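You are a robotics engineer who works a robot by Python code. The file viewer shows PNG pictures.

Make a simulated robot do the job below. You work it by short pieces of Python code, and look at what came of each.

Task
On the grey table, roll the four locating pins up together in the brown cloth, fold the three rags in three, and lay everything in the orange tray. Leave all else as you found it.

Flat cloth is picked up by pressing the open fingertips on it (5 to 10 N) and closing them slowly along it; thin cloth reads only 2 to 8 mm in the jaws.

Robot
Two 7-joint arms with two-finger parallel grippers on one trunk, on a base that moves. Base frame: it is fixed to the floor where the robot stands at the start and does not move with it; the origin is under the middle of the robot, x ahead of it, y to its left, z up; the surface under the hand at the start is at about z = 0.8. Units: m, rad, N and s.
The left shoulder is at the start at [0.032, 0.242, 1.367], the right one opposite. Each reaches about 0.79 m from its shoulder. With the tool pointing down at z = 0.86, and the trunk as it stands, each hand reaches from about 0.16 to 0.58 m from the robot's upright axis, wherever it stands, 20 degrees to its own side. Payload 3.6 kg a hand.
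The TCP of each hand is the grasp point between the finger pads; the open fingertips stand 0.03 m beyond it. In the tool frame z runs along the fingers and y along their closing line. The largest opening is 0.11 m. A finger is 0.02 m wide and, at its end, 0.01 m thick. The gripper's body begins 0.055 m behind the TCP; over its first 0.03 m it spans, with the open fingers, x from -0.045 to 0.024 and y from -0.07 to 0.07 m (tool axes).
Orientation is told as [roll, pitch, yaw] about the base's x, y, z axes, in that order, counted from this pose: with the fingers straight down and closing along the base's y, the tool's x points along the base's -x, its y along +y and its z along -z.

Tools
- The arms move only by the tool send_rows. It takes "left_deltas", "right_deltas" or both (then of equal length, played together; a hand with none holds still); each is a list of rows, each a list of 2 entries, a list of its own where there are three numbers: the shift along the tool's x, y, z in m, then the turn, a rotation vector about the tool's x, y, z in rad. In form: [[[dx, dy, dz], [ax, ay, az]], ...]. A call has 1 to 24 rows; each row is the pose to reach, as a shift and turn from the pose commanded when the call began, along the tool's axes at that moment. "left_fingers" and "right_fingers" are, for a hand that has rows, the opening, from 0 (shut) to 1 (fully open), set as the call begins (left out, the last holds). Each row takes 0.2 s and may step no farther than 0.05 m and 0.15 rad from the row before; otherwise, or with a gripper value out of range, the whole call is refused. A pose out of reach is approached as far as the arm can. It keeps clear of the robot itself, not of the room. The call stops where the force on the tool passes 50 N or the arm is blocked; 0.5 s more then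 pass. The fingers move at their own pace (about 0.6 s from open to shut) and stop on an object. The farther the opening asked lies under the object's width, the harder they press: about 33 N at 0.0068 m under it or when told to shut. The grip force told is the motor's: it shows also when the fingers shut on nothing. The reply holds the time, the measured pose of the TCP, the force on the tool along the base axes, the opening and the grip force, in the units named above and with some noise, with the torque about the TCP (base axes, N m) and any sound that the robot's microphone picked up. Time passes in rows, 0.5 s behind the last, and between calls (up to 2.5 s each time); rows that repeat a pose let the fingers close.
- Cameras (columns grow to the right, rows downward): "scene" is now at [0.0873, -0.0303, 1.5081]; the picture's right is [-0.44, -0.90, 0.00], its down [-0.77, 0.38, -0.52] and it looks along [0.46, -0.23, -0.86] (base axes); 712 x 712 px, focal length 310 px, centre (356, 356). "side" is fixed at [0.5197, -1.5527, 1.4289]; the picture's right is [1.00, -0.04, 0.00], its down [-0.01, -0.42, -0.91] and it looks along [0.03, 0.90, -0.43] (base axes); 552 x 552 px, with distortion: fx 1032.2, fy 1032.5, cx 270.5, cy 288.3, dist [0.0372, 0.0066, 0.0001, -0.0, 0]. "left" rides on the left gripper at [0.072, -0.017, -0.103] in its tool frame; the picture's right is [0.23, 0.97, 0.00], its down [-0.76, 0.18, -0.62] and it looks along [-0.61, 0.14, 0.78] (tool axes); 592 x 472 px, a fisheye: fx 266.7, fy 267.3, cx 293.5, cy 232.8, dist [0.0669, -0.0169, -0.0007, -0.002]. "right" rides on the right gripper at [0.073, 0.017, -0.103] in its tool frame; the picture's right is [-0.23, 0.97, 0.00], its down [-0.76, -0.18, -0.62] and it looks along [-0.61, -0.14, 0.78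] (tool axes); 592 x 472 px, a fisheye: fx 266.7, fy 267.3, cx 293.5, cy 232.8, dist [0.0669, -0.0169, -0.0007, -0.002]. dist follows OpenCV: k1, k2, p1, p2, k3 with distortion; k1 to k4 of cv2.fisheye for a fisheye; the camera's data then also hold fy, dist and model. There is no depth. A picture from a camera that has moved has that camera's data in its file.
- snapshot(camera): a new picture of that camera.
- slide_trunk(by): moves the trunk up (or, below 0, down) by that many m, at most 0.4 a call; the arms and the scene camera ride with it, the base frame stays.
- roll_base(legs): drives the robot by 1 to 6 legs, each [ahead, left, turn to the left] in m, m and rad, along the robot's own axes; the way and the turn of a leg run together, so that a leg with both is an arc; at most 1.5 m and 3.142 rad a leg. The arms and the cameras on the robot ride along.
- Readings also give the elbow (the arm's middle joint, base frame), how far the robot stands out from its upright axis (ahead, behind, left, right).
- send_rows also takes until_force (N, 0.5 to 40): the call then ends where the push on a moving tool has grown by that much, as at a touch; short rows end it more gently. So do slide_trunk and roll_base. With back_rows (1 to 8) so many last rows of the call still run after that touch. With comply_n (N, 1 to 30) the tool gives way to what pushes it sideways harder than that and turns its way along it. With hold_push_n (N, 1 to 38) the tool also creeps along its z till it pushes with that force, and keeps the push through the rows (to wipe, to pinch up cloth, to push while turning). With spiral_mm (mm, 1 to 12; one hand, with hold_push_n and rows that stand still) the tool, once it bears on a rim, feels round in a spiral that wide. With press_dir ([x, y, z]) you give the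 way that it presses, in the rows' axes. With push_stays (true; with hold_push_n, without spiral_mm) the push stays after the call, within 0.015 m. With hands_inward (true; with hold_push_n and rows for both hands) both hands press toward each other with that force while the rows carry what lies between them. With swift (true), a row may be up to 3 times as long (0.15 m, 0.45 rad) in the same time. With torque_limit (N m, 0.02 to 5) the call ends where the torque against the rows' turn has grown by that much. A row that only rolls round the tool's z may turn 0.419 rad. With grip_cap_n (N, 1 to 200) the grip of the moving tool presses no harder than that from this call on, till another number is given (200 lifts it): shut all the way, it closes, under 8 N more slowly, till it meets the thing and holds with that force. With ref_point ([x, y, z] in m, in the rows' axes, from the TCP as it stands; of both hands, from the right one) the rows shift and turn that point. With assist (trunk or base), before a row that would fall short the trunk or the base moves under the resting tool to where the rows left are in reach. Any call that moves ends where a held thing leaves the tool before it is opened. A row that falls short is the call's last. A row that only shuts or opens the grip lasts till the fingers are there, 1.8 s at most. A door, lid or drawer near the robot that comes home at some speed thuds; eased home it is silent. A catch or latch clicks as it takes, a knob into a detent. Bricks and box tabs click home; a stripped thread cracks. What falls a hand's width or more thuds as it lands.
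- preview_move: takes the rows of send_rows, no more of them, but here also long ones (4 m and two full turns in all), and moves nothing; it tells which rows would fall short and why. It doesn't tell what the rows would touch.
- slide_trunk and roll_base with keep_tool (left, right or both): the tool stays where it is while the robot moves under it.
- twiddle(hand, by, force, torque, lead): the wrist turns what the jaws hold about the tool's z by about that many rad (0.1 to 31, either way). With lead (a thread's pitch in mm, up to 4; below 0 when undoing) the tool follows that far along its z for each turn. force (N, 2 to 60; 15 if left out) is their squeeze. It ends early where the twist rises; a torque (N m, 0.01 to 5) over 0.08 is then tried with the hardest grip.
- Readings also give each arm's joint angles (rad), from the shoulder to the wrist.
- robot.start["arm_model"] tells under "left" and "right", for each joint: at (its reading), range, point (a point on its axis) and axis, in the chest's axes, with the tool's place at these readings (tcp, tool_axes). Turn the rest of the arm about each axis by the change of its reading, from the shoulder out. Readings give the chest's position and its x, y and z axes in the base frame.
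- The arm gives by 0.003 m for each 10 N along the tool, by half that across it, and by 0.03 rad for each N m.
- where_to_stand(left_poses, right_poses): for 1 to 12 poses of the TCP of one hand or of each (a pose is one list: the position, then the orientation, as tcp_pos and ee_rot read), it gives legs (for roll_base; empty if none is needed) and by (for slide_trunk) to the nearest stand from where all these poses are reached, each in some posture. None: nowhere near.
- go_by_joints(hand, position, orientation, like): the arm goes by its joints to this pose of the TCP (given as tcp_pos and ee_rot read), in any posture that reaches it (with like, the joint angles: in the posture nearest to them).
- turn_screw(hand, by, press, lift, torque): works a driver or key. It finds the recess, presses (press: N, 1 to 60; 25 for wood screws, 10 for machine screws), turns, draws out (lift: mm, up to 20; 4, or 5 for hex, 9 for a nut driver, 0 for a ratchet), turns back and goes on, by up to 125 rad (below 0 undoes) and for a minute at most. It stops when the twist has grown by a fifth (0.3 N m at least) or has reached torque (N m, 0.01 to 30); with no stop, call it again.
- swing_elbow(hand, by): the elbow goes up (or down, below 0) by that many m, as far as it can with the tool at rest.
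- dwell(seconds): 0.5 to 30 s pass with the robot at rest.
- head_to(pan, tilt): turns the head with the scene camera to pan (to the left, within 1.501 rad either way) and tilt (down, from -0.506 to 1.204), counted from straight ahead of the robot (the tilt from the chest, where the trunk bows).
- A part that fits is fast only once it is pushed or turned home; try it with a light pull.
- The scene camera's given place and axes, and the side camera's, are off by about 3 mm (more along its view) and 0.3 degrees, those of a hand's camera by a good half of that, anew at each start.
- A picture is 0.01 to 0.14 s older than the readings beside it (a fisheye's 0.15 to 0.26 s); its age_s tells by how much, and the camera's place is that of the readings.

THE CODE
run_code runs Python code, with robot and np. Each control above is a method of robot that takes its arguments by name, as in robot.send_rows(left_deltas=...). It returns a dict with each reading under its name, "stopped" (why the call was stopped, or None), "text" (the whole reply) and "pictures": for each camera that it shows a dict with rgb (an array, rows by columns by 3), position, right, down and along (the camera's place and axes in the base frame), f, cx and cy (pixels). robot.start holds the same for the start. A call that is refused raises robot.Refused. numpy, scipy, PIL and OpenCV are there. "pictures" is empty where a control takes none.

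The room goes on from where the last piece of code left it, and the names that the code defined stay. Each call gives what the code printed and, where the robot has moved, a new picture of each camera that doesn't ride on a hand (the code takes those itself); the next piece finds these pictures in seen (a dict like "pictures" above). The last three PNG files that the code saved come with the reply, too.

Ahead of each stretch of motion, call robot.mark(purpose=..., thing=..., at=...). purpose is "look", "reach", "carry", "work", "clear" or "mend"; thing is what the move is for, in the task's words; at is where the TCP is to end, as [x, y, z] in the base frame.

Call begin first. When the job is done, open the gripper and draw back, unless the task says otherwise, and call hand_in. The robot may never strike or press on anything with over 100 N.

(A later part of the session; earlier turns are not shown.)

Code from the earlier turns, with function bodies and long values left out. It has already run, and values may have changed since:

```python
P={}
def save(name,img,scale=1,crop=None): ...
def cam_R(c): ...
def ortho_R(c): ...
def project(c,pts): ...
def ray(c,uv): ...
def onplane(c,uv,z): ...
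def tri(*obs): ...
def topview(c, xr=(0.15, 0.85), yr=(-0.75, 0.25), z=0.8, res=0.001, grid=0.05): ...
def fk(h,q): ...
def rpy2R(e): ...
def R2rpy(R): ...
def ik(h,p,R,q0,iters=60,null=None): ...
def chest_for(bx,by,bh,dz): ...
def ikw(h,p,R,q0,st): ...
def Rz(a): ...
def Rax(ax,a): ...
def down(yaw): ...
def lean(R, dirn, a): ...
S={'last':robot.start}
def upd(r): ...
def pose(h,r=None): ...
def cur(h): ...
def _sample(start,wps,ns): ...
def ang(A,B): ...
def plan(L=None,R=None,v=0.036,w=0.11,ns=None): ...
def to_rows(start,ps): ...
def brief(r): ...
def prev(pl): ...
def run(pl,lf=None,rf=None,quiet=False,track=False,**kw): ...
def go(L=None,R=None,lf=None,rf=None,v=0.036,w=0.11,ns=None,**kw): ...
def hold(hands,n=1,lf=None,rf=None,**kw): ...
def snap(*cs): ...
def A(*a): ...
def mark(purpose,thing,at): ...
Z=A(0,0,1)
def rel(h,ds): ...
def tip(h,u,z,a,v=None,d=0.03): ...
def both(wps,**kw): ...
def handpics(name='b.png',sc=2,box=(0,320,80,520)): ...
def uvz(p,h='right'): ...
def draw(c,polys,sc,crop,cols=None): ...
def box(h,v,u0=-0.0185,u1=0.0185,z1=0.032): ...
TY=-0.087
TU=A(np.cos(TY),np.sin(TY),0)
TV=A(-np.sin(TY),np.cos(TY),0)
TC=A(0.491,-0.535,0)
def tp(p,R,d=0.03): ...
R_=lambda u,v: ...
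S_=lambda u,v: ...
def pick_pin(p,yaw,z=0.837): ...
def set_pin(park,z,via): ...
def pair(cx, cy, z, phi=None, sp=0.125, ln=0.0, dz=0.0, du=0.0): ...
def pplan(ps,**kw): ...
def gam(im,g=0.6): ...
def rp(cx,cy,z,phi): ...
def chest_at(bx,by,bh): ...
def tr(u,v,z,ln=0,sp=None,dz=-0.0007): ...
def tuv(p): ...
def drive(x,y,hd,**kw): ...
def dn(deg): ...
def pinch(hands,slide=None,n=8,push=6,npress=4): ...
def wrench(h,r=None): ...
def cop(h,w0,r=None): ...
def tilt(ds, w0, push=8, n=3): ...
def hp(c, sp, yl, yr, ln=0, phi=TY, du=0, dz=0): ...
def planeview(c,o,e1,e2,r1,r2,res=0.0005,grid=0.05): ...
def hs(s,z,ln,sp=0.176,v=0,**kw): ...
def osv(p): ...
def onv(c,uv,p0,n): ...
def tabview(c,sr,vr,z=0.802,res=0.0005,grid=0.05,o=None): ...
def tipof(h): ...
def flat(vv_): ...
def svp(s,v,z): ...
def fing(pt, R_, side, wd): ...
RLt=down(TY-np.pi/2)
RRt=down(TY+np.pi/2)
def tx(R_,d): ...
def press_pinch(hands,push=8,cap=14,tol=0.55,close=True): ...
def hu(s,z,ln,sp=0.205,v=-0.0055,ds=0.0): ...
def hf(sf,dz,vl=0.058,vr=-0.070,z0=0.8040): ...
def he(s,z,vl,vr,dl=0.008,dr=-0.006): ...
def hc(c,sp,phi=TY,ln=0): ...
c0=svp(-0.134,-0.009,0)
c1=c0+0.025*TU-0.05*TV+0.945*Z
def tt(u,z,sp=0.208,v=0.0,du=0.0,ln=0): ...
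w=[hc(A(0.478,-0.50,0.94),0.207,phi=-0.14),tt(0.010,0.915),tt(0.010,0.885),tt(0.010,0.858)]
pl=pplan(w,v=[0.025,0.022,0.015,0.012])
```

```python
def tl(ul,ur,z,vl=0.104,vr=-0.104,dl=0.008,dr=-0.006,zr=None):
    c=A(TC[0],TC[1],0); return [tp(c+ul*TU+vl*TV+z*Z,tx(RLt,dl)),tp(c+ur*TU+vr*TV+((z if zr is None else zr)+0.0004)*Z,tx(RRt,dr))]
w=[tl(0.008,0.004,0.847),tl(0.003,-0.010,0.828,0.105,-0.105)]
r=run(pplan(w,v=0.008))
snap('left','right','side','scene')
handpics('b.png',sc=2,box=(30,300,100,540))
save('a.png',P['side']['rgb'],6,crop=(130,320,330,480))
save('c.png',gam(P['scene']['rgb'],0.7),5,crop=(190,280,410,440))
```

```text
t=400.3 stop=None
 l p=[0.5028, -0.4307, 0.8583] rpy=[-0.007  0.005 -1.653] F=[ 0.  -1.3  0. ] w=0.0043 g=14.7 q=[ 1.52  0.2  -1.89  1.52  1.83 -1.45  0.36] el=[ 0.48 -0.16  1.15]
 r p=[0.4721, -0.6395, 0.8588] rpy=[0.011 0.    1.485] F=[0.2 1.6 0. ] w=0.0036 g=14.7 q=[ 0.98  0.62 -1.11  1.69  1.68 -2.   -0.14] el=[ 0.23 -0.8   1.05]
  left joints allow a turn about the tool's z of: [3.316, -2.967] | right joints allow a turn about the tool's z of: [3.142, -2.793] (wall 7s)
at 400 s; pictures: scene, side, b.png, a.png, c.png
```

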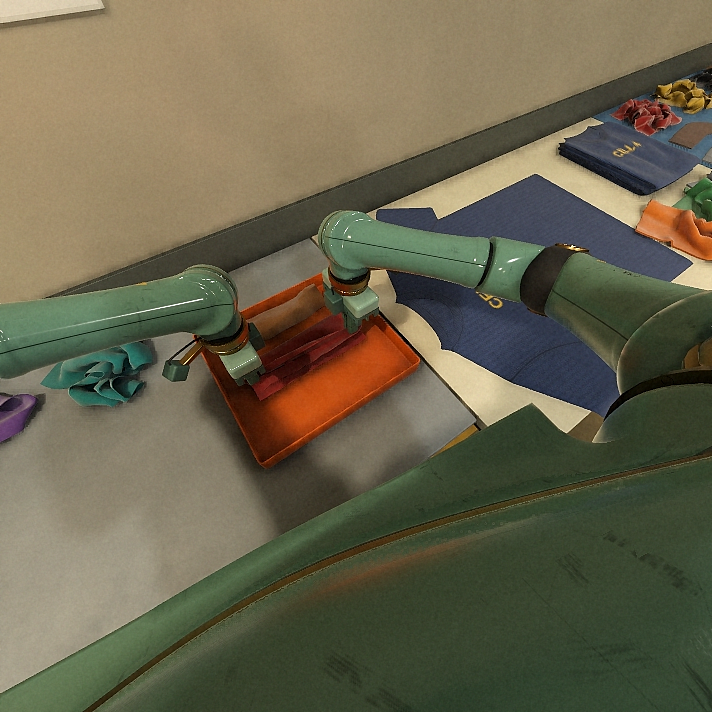

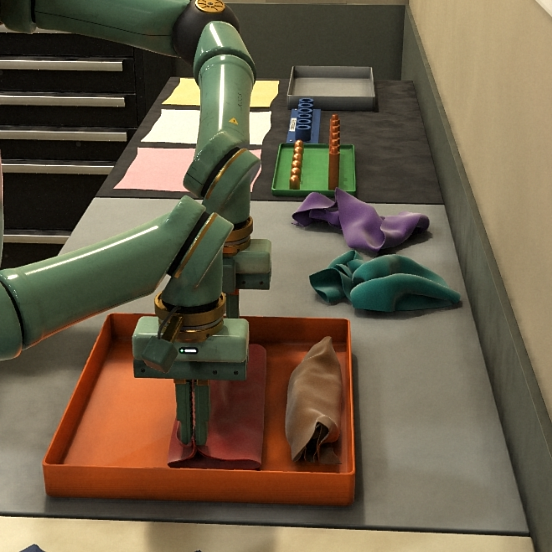

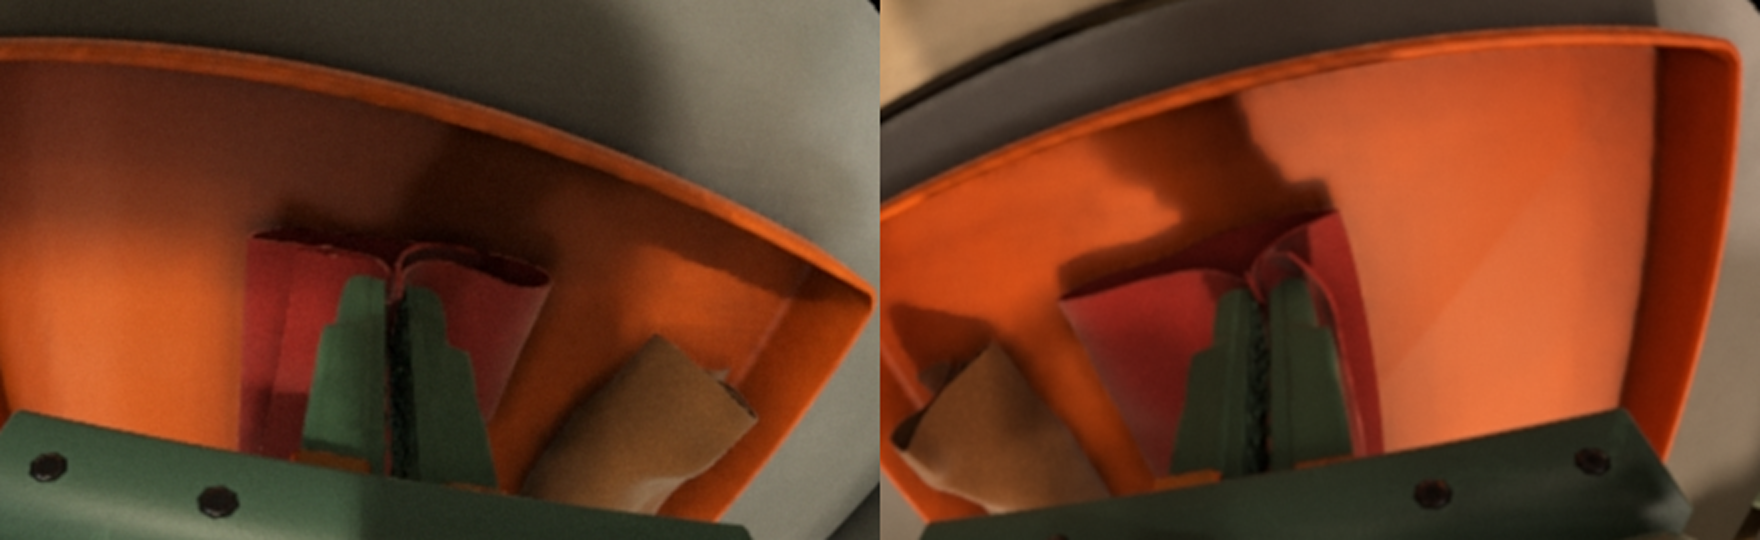

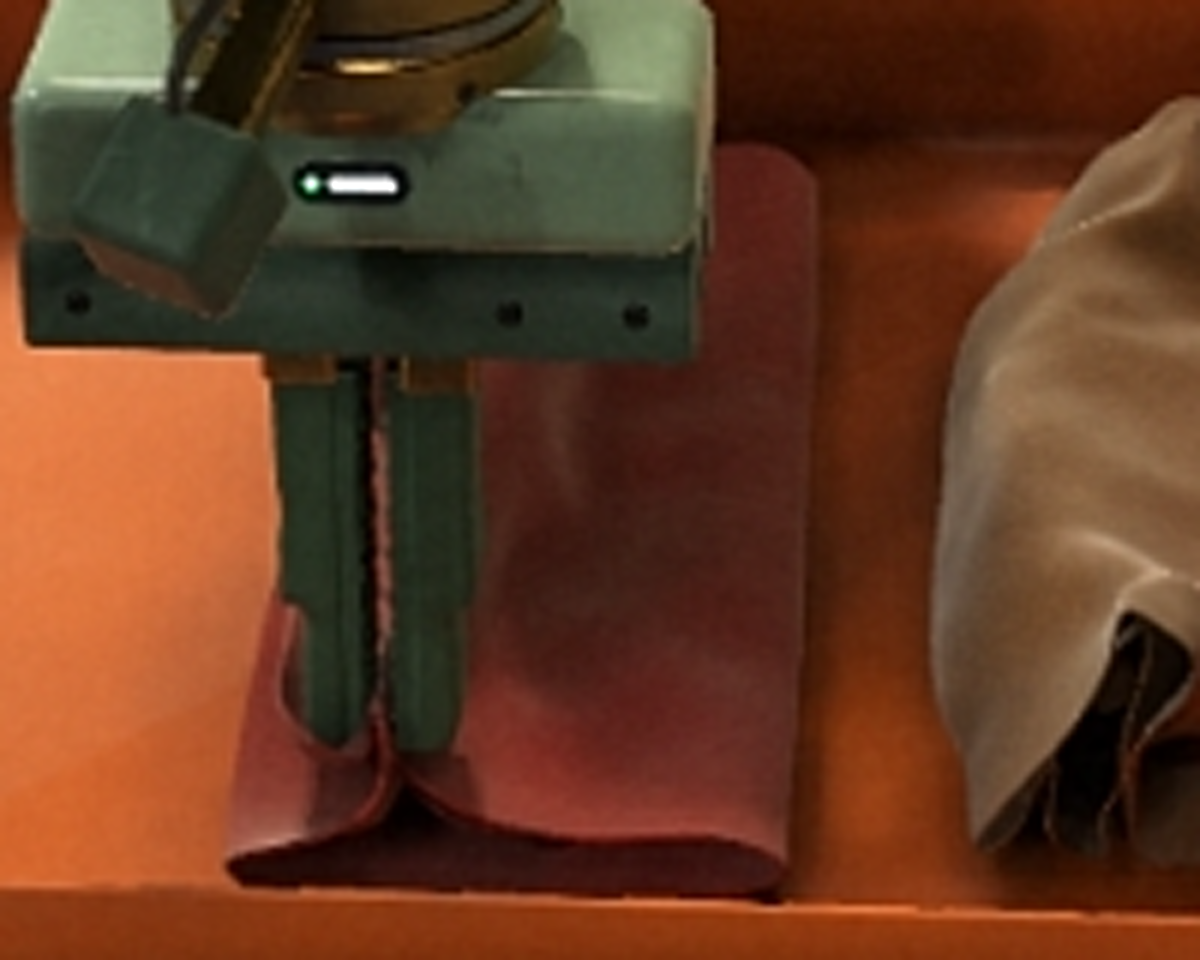

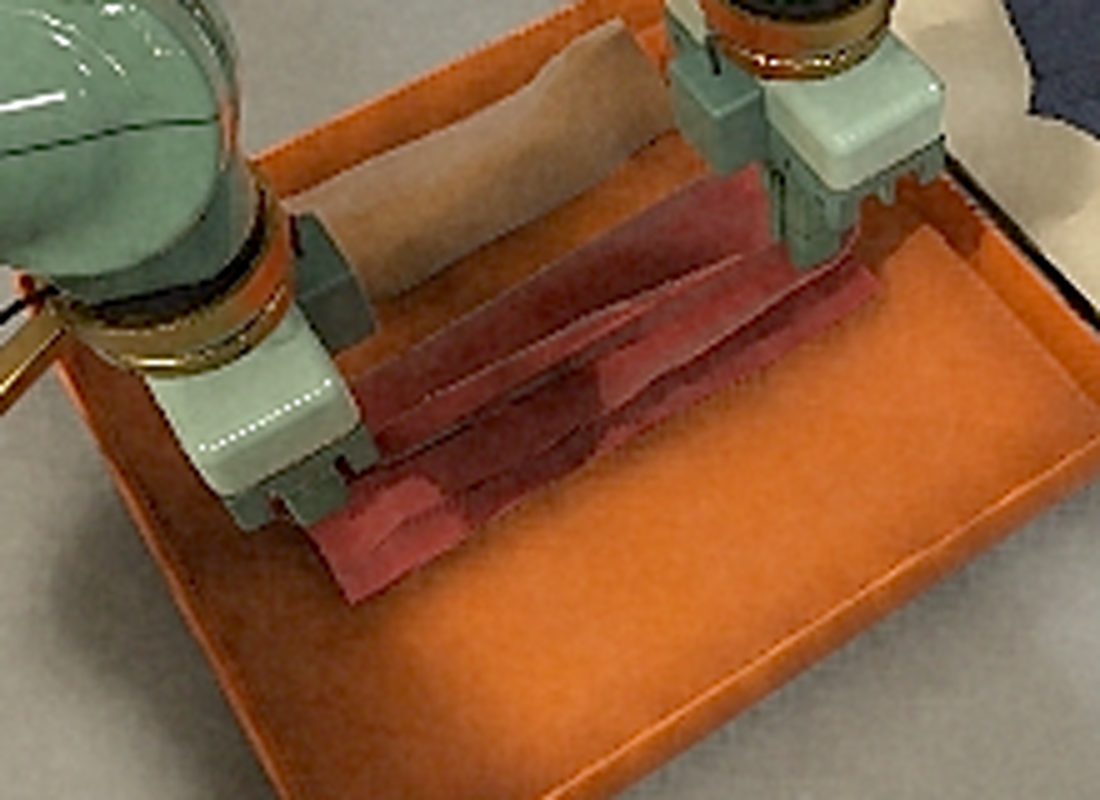

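```python
w=[tl(0.010,0.010,0.821,0.1045,-0.1045),tl(0.017,0.030,0.813,0.104,-0.104),tl(0.017,0.031,0.8095,0.104,-0.104)]
r=run(pplan(w,v=[0.008,0.008,0.004]))
snap('left','right','side','scene')
def trayview(c,z=0.806,res=0.0005): return tabview(P[c],(-0.16,0.16),(-0.175,0.175),z=z,res=res,o=A(TC[0],TC[1],0))
handpics('b.png',sc=2,box=(30,300,100,540))
save('a.png',P['side']['rgb'],6,crop=(130,320,330,480))
save('c.png',np.hstack([trayview(c,res=0.00055) for c in ('left','right','scene')]),1)
```

```text
t=402.1 stop=None
 l p=[0.5163, -0.4326, 0.8422] rpy=[-0.008  0.    -1.653] F=[-0.2 -2.4  5.4] w=0.0045 g=15.9 q=[ 1.48  0.19 -1.88  1.43  1.82 -1.42  0.29] el=[ 0.48 -0.17  1.14]
 r p=[0.5134, -0.6419, 0.8405] rpy=[ 0.009 -0.002  1.485] F=[-0.3  1.8  0.6] w=0.0036 g=14.1 q=[ 1.    0.51 -1.1   1.45  1.61 -1.94 -0.3 ] el=[ 0.26 -0.78  1.04]
  left joints allow a turn about the tool's z of: [3.316, -2.967] | right joints allow a turn about the tool's z of: [3.316, -2.618] (wall 10s)
at 402 s; pictures: scene, side, b.png, a.png, c.png
```

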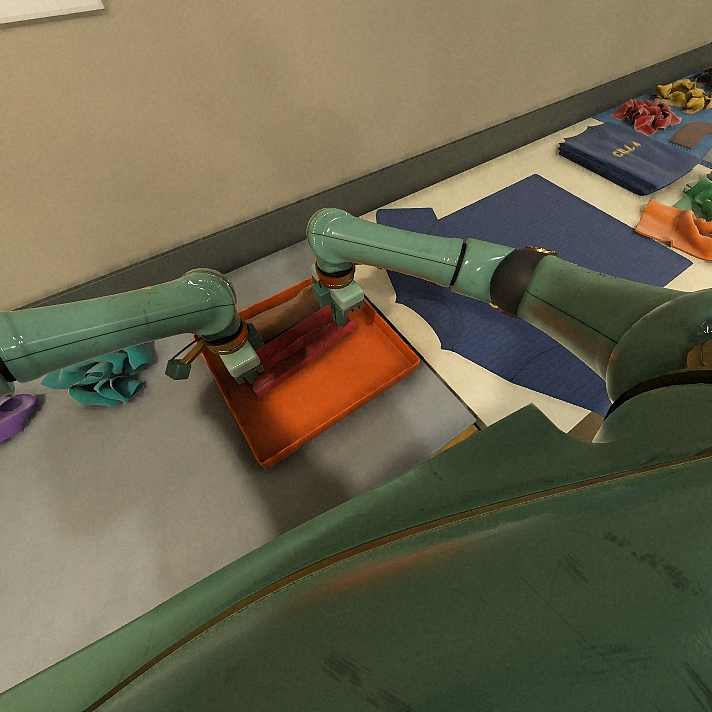

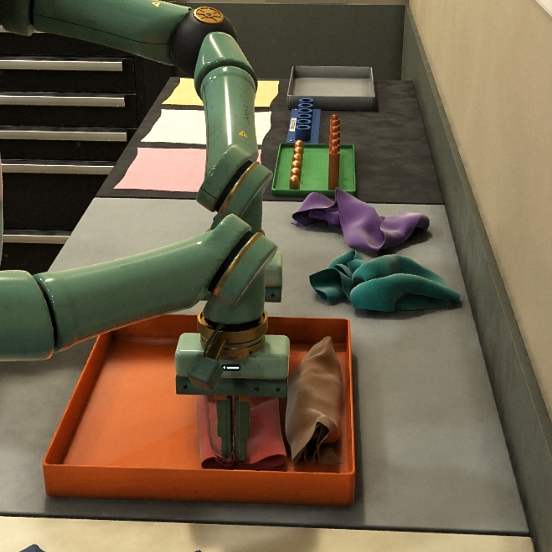

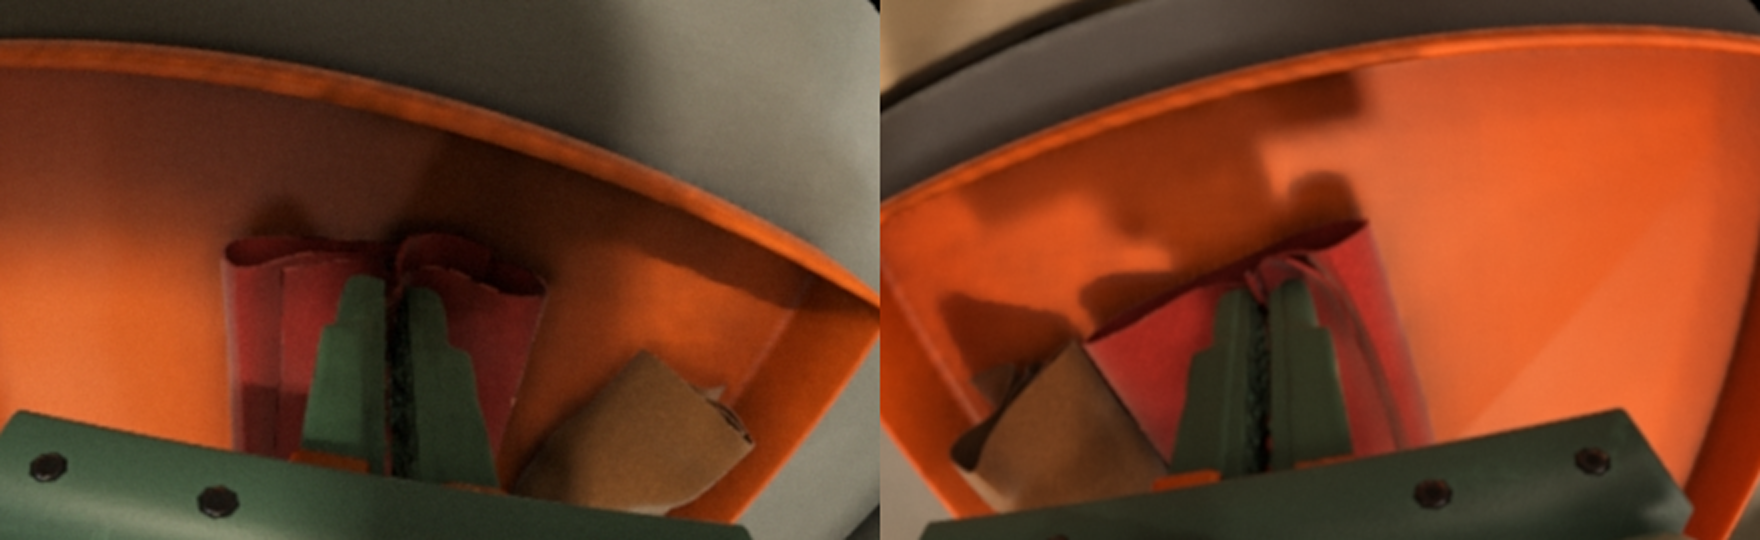

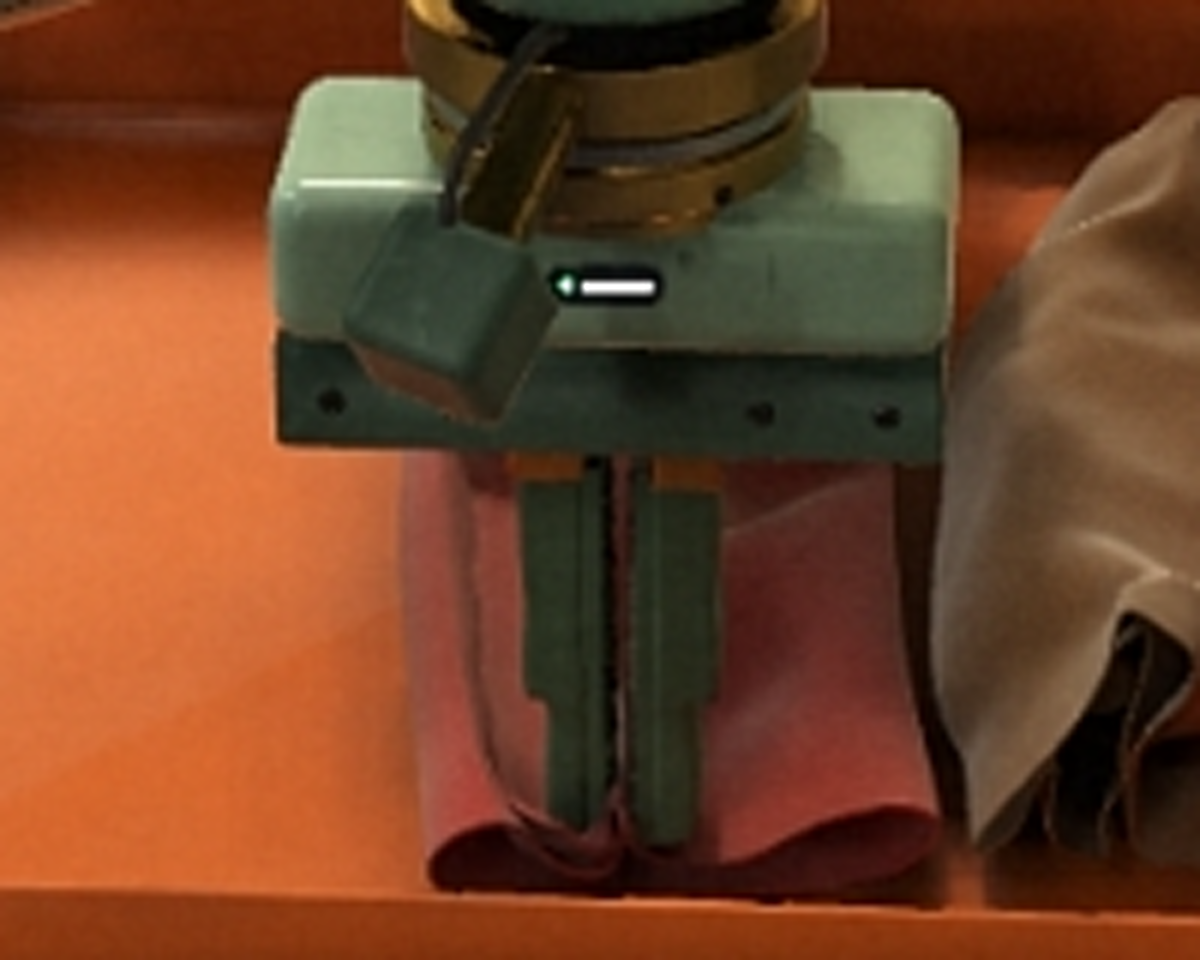

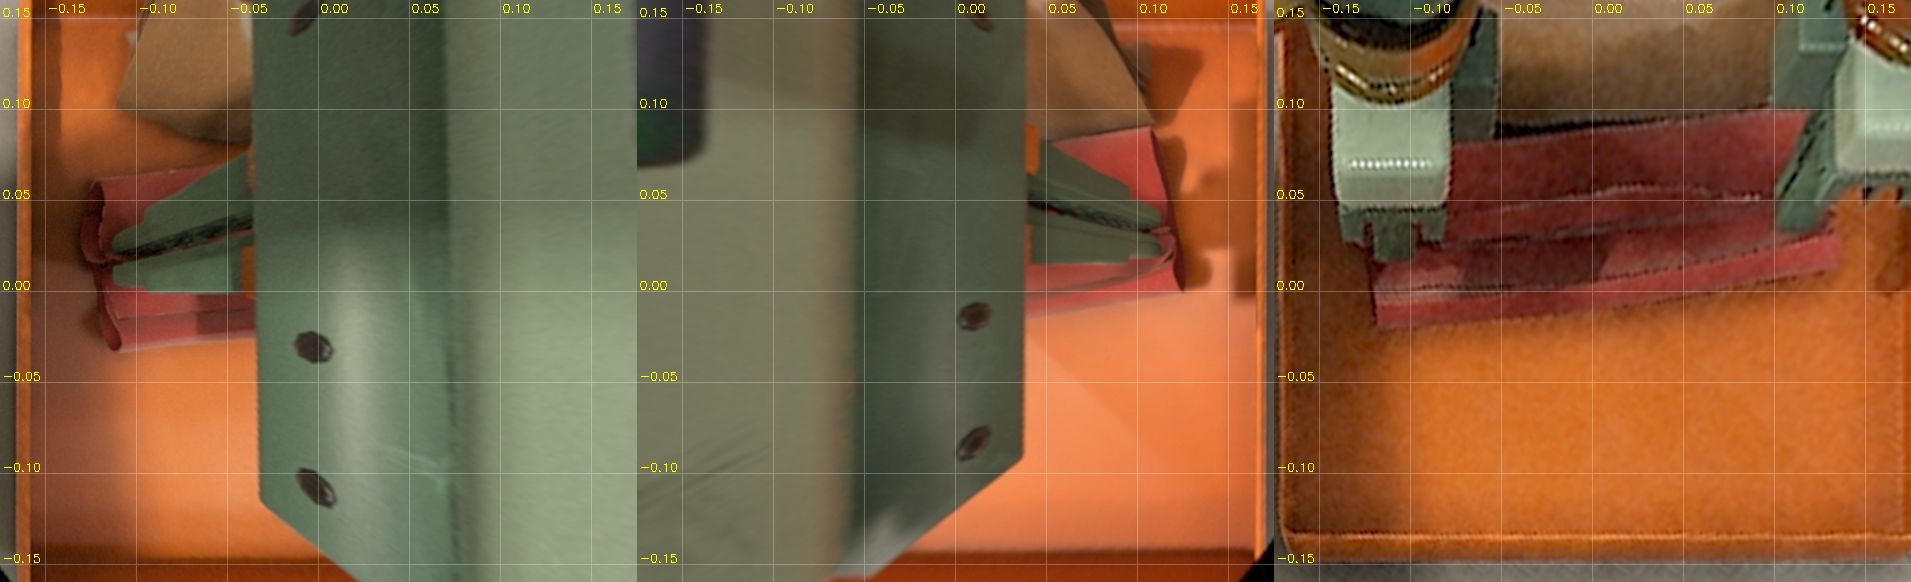

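```python
WB={'left':(A(0.3,0.3,0.0),A(-0.07,0.05,0.0)),'right':(A(-0.2,0.0,0.2),A(-0.03,-0.05,0.0))}
mark('work','red rag (spread it flat in the tray)',tl(0.015,0.010,0.808)[1][0])
r=hold(('left','right'),3,hold_push_n=4,quiet=True)
print({h:(np.round(cop(h,WB[h]),4),pose(h)[0]) for h in ('left','right')})
n=4
r=run({'left':rel('left',[(-0.001*TU-0.002*TV)*(i+1)/n for i in range(n)]),'right':rel('right',[(-0.022*TU+0.0*TV)*(i+1)/n for i in range(n)])},hold_push_n=4)
print({h:(np.round(cop(h,WB[h]),4),pose(h)[0]) for h in ('left','right')})
snap('left','right','side','scene')
handpics('b.png',sc=2,box=(30,300,100,540))
save('a.png',P['side']['rgb'],6,crop=(130,320,330,480))
save('c.png',np.hstack([trayview(c,res=0.00055) for c in ('left','right','scene')]),1)
```

```text
{'left': (array([-0.001,  0.005,  4.4  ]), array([ 0.516, -0.432,  0.843])), 'right': (array([-0.008, -0.02 ,  1.   ]), array([ 0.514, -0.642,  0.839]))}
t=404.3 stop=None
 l p=[0.5151, -0.4337, 0.8424] rpy=[-0.009  0.002 -1.651] F=[ 0.  -0.1  3.1] w=0.0043 g=15.1 q=[ 1.48  0.18 -1.88  1.42  1.82 -1.43  0.3 ] el=[ 0.48 -0.17  1.14]
 r p=[0.4915, -0.64, 0.8374] rpy=[0.007 0.002 1.484] F=[0.7 0.7 3.3] w=0.0036 g=14.2 q=[ 0.97  0.56 -1.11  1.56  1.61 -1.94 -0.24] el=[ 0.24 -0.79  1.04]
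  left joints allow a turn about the tool's z of: [3.316, -2.967] | right joints allow a turn about the tool's z of: [3.142, -2.618] (wall 10s)
{'left': (array([-0.006,  0.   ,  3.1  ]), array([ 0.515, -0.434,  0.842])), 'right': (array([0.002, 0.001, 3.1  ]), array([ 0.491, -0.64 ,  0.837]))}
at 404 s; pictures: scene, side, b.png, a.png, c.png
```

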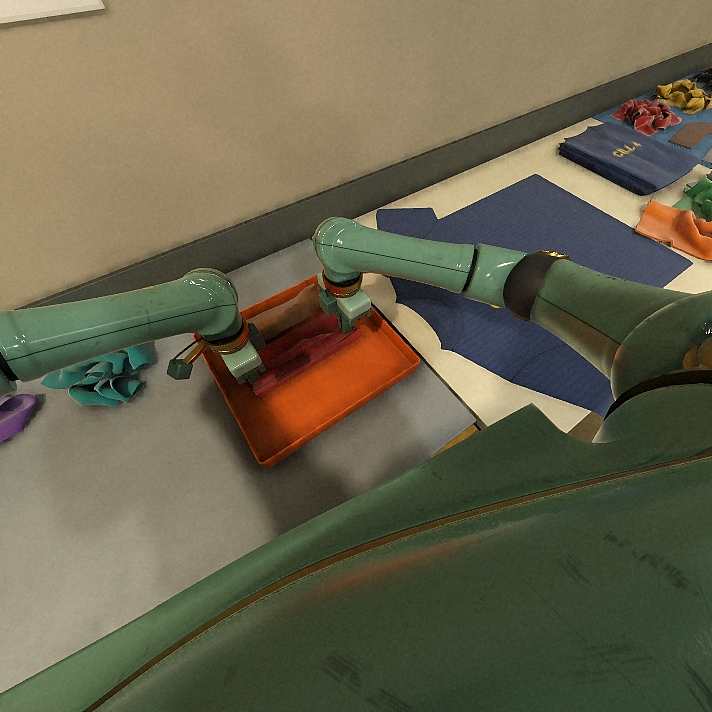

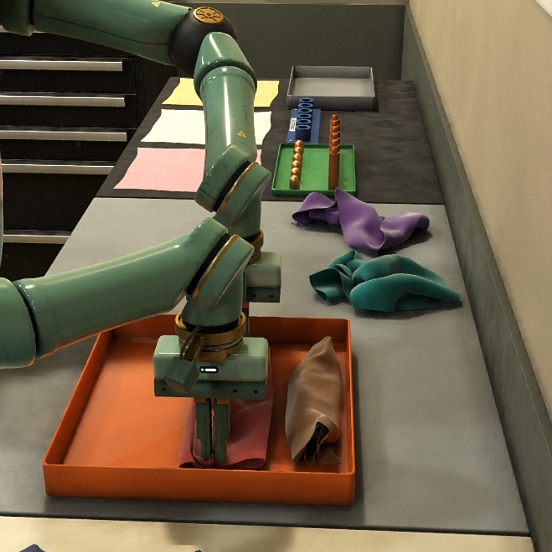

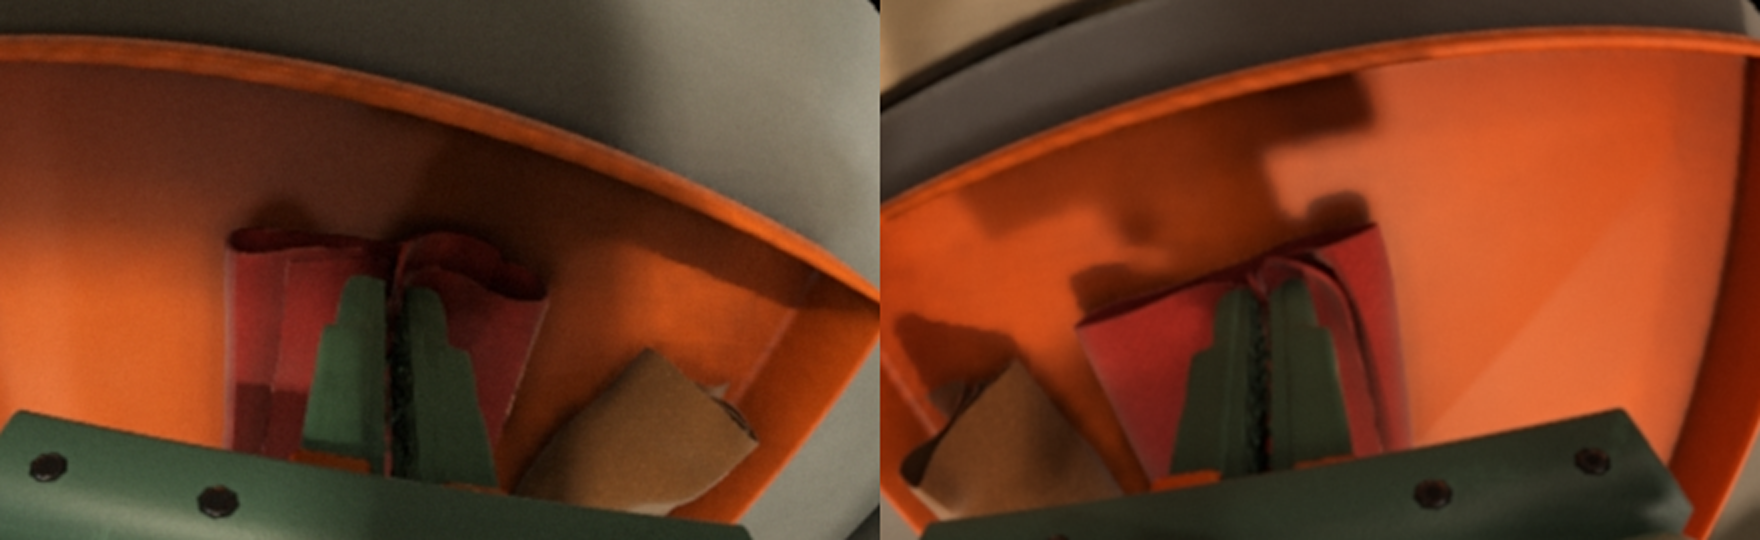

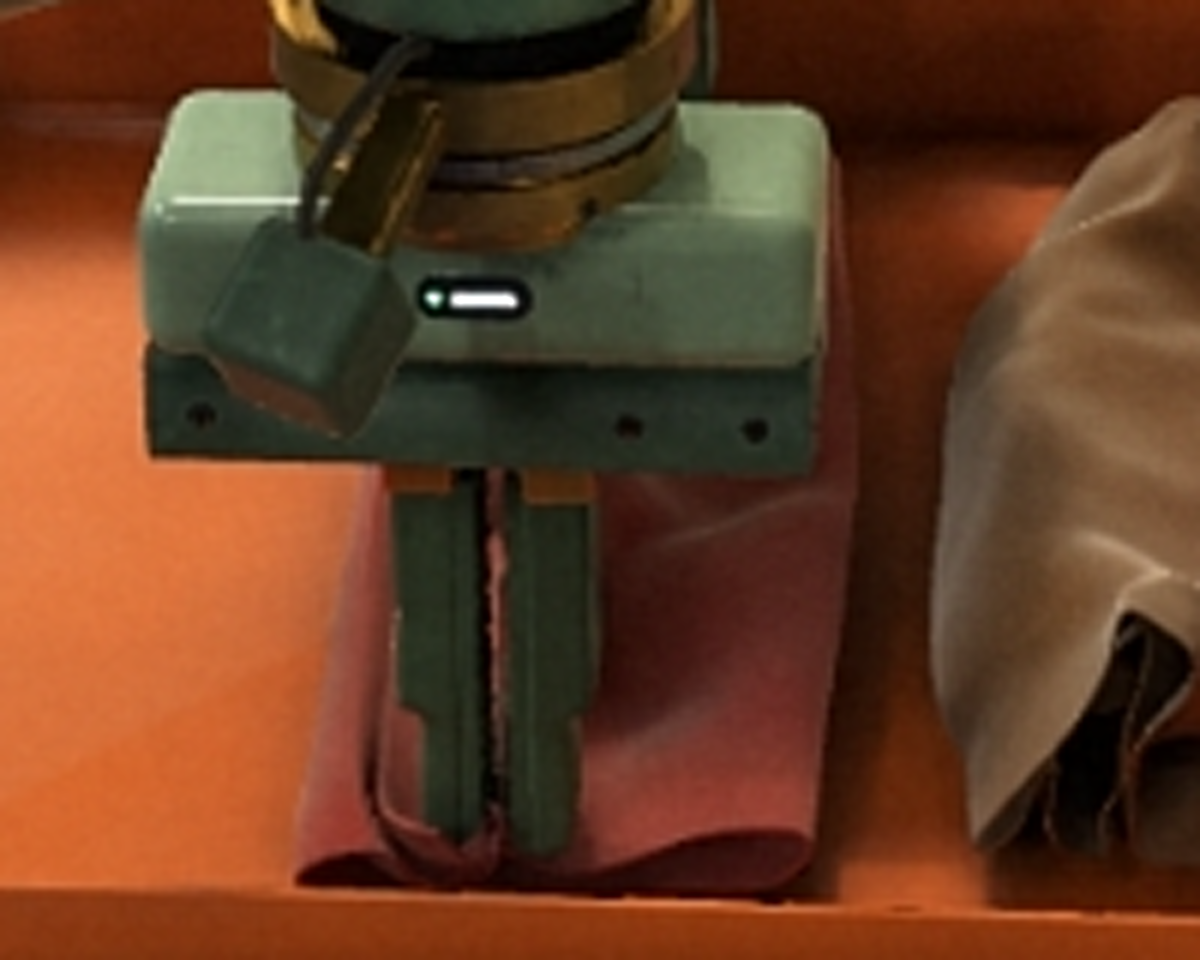

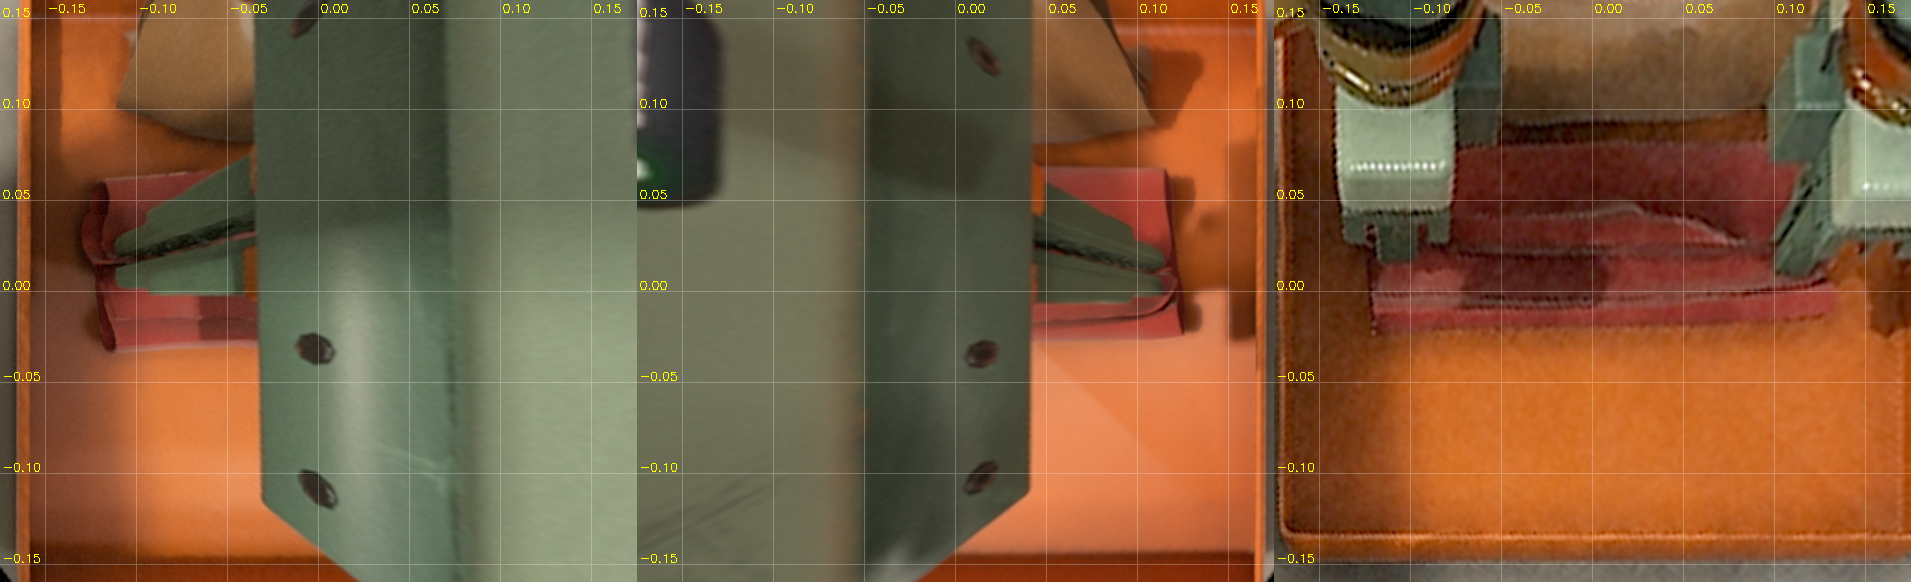

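```python
snap('scene','side','left','right')
import inspect
handpics('hp.png')
save('sc.png',P['scene']['rgb'],2,(150,150,560,560))
save('tv.png',trayview('scene'))
```

```text
at 404 s; pictures: hp.png, sc.png, tv.png
```

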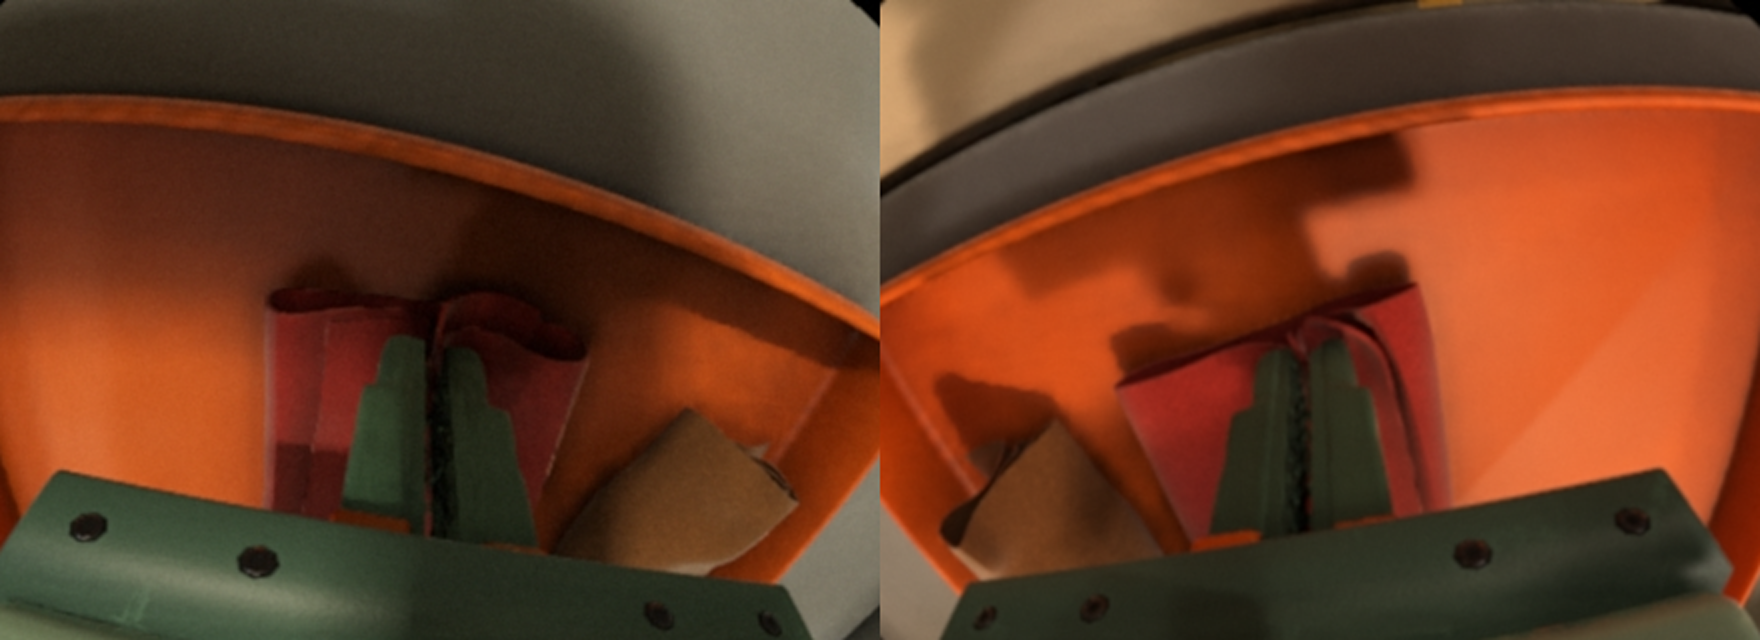

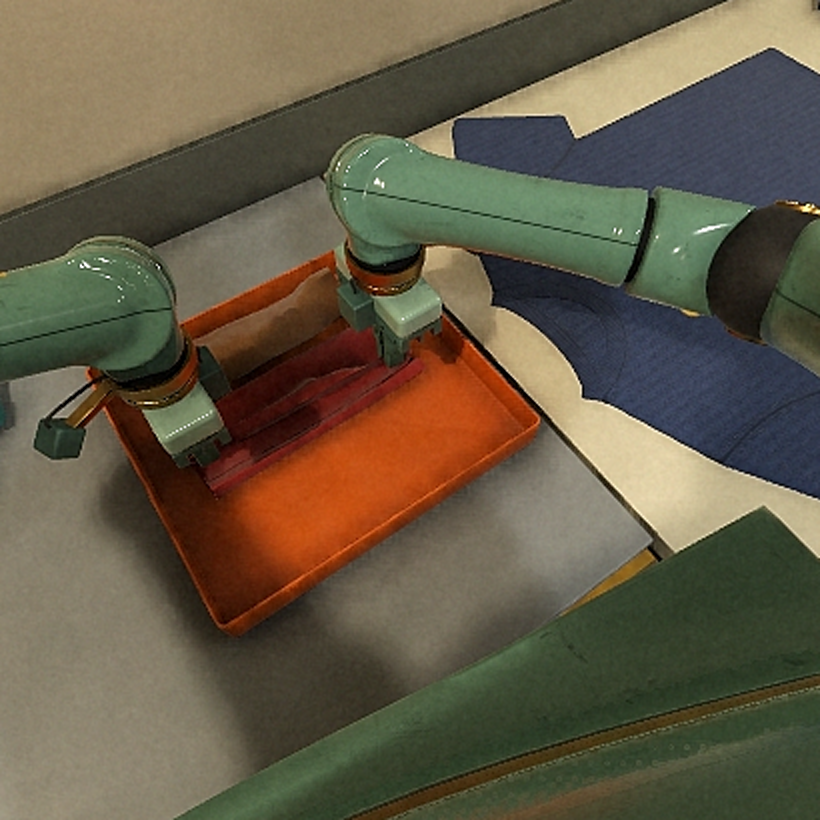

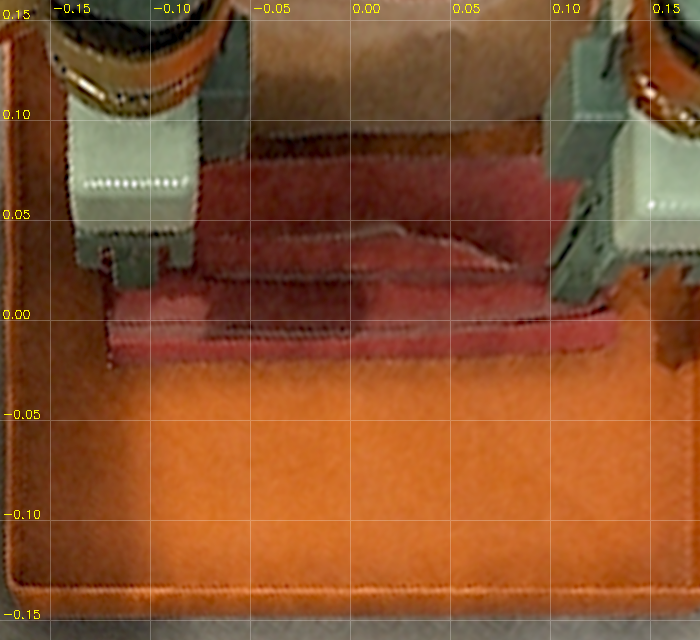

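```python
print({k:S['last'][k] for k in S['last'] if 'ft_force' in k or 'grip_w' in k or 'tcp' in k or 'ee_rot' in k})
mark('work','red rag',cur('right')[0])
pR,RR_=cur('right'); pL,RL_=cur('left')
pl={'left':[(pL,RL_)]*5,'right':[(pR,tx(RR_,0.012))]*5}
r=run(pl,lf=0.024,rf=0.024,hold_push_n=4.5)
snap('left','right','scene'); handpics('hp.png'); save('tv.png',trayview('scene'))
print({h:np.round(cop(h,WB[h]),4) for h in ('left','right')} if isinstance(WB,dict) else WB)
```

```text
{'left_tcp_pos': [0.5151, -0.4337, 0.8424], 'left_ee_rot': [-0.009, 0.002, -1.651], 'left_ft_force': [0.0, -0.1, 3.1], 'left_grip_width': 0.0043, 'right_tcp_pos': [0.4915, -0.64, 0.8374], 'right_ee_rot': [0.007, 0.002, 1.484], 'right_ft_force': [0.7, 0.7, 3.3], 'right_grip_width': 0.0036}
t=405.6 stop=None
 l p=[0.5154, -0.4335, 0.8369] rpy=[-0.008  0.002 -1.653] F=[-0.1  0.   2.1] w=0.0244 g=0.2 q=[ 1.47  0.18 -1.88  1.41  1.81 -1.42  0.29] el=[ 0.48 -0.17  1.14]
 r p=[0.4915, -0.6399, 0.8357] rpy=[0.001 0.006 1.483] F=[-1.   0.3  3.8] w=0.0235 g=0.0 q=[ 0.96  0.56 -1.11  1.56  1.59 -1.93 -0.24] el=[ 0.24 -0.79  1.04]
  left joints allow a turn about the tool's z of: [3.316, -2.967] | right joints allow a turn about the tool's z of: [3.142, -2.618] (wall 9s)
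{'left': array([0.009, 0.024, 2.1  ]), 'right': array([ 0.004, -0.   ,  3.6  ])}
at 406 s; pictures: scene, side, hp.png, tv.png
```

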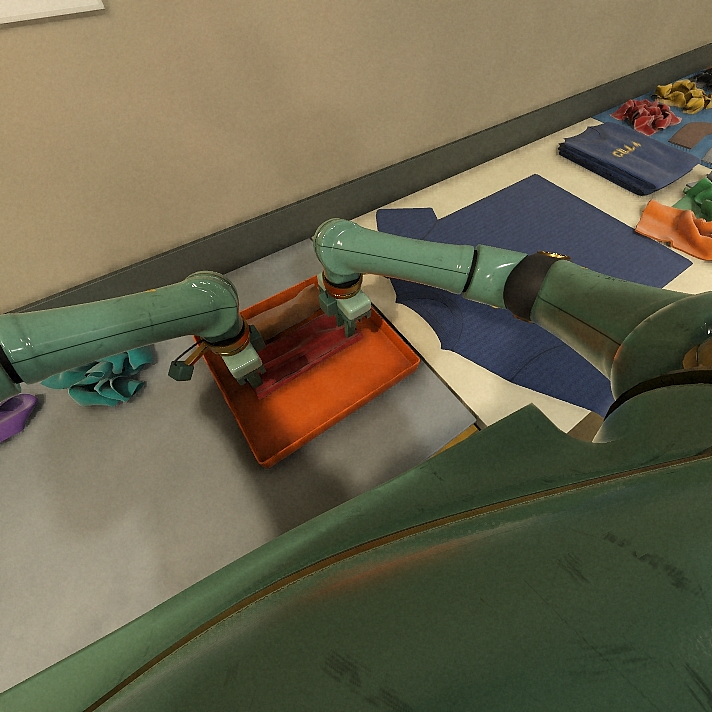

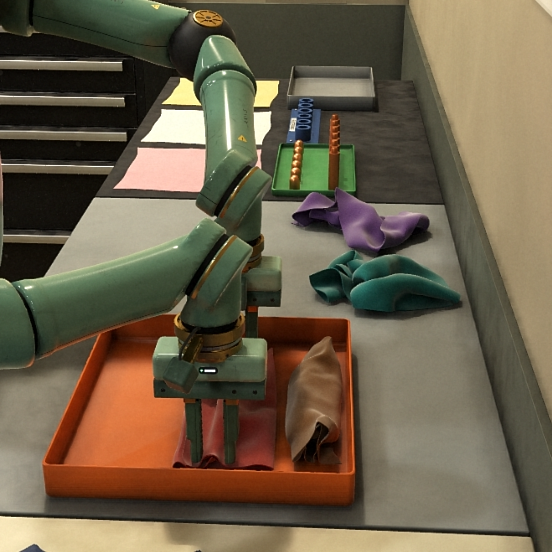

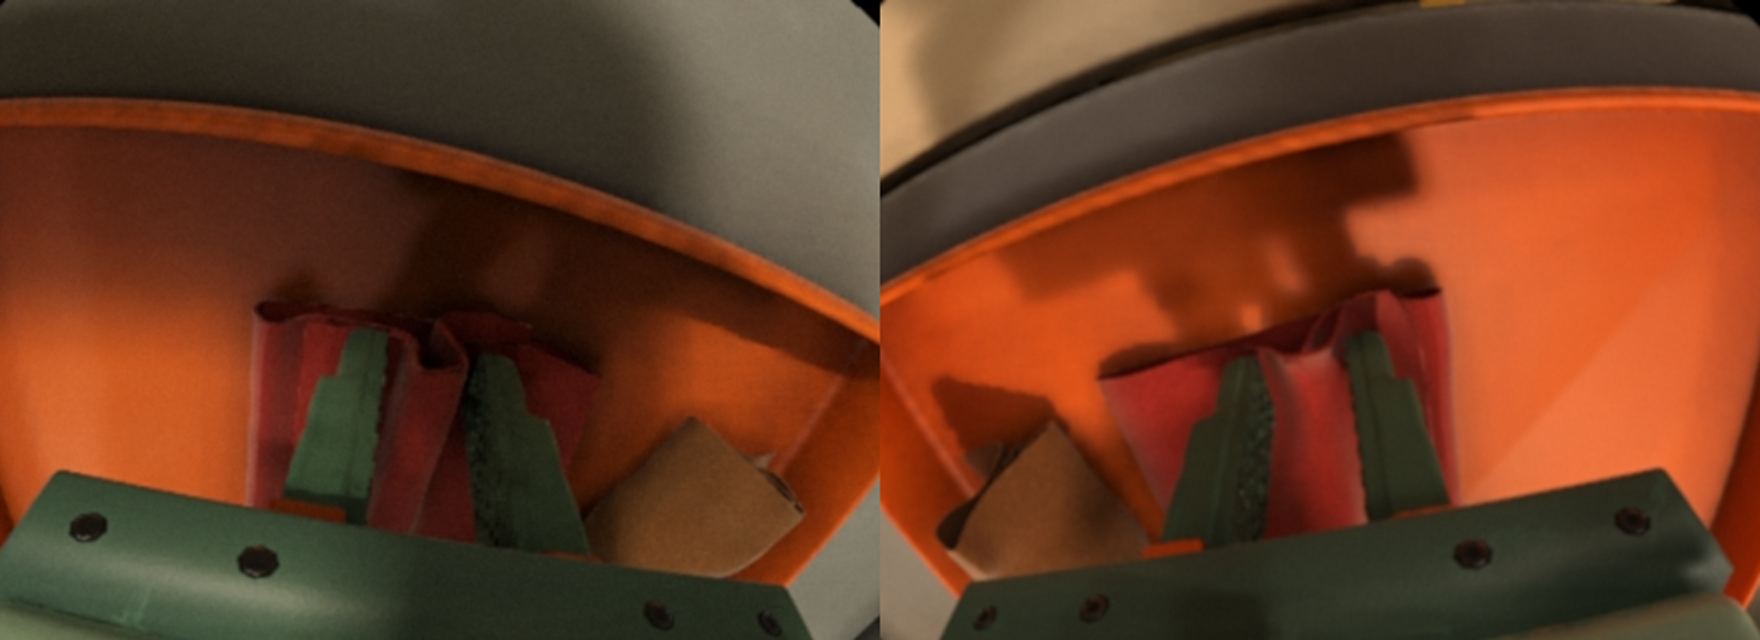

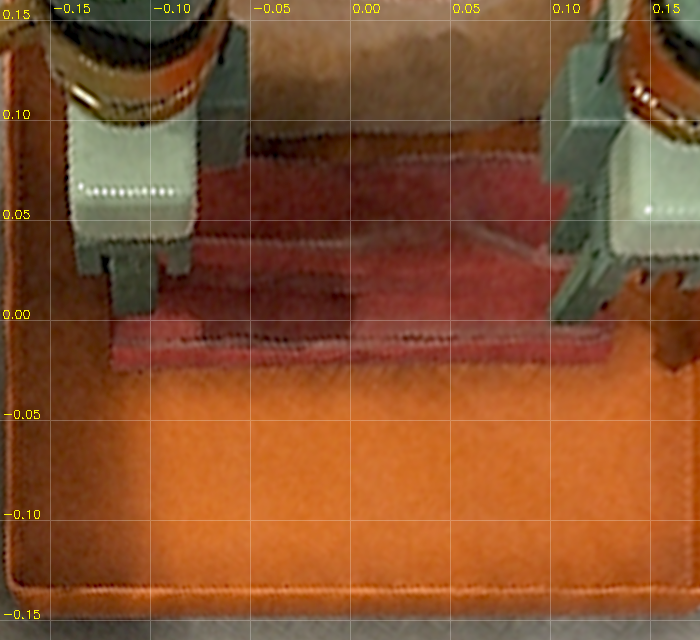

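```python
pR,RR_=cur('right'); pL,RL_=cur('left')
pl={'left':[(pL-0.0008*Z,RL_)]*4,'right':[(pR,RR_)]*4}
r=run(pl,lf=0.046,rf=0.046,hold_push_n=4.5)
snap('left','right','scene','side'); handpics('hp.png'); save('tv.png',trayview('scene')); save('sd.png',P['side']['rgb'],4,(140,380,320,490))
print({h:np.round(cop(h,WB[h]),4) for h in ('left','right')})
```

```text
t=411.4 stop=None
 l p=[0.5156, -0.4335, 0.8365] rpy=[-0.008  0.004 -1.653] F=[0.3 0.6 2.8] w=0.0462 g=0.1 q=[ 1.47  0.18 -1.88  1.41  1.81 -1.42  0.29] el=[ 0.48 -0.17  1.14]
 r p=[0.4916, -0.6397, 0.8359] rpy=[0.    0.006 1.483] F=[ 0.7 -0.5  3.8] w=0.0450 g=0.0 q=[ 0.96  0.56 -1.11  1.56  1.59 -1.93 -0.24] el=[ 0.24 -0.79  1.04]
  left joints allow a turn about the tool's z of: [3.316, -2.967] | right joints allow a turn about the tool's z of: [3.142, -2.618] (wall 39s)
{'left': array([0.003, 0.008, 2.8  ]), 'right': array([ 0.008, -0.004,  3.6  ])}
at 411 s; pictures: scene, side, hp.png, tv.png, sd.png
```

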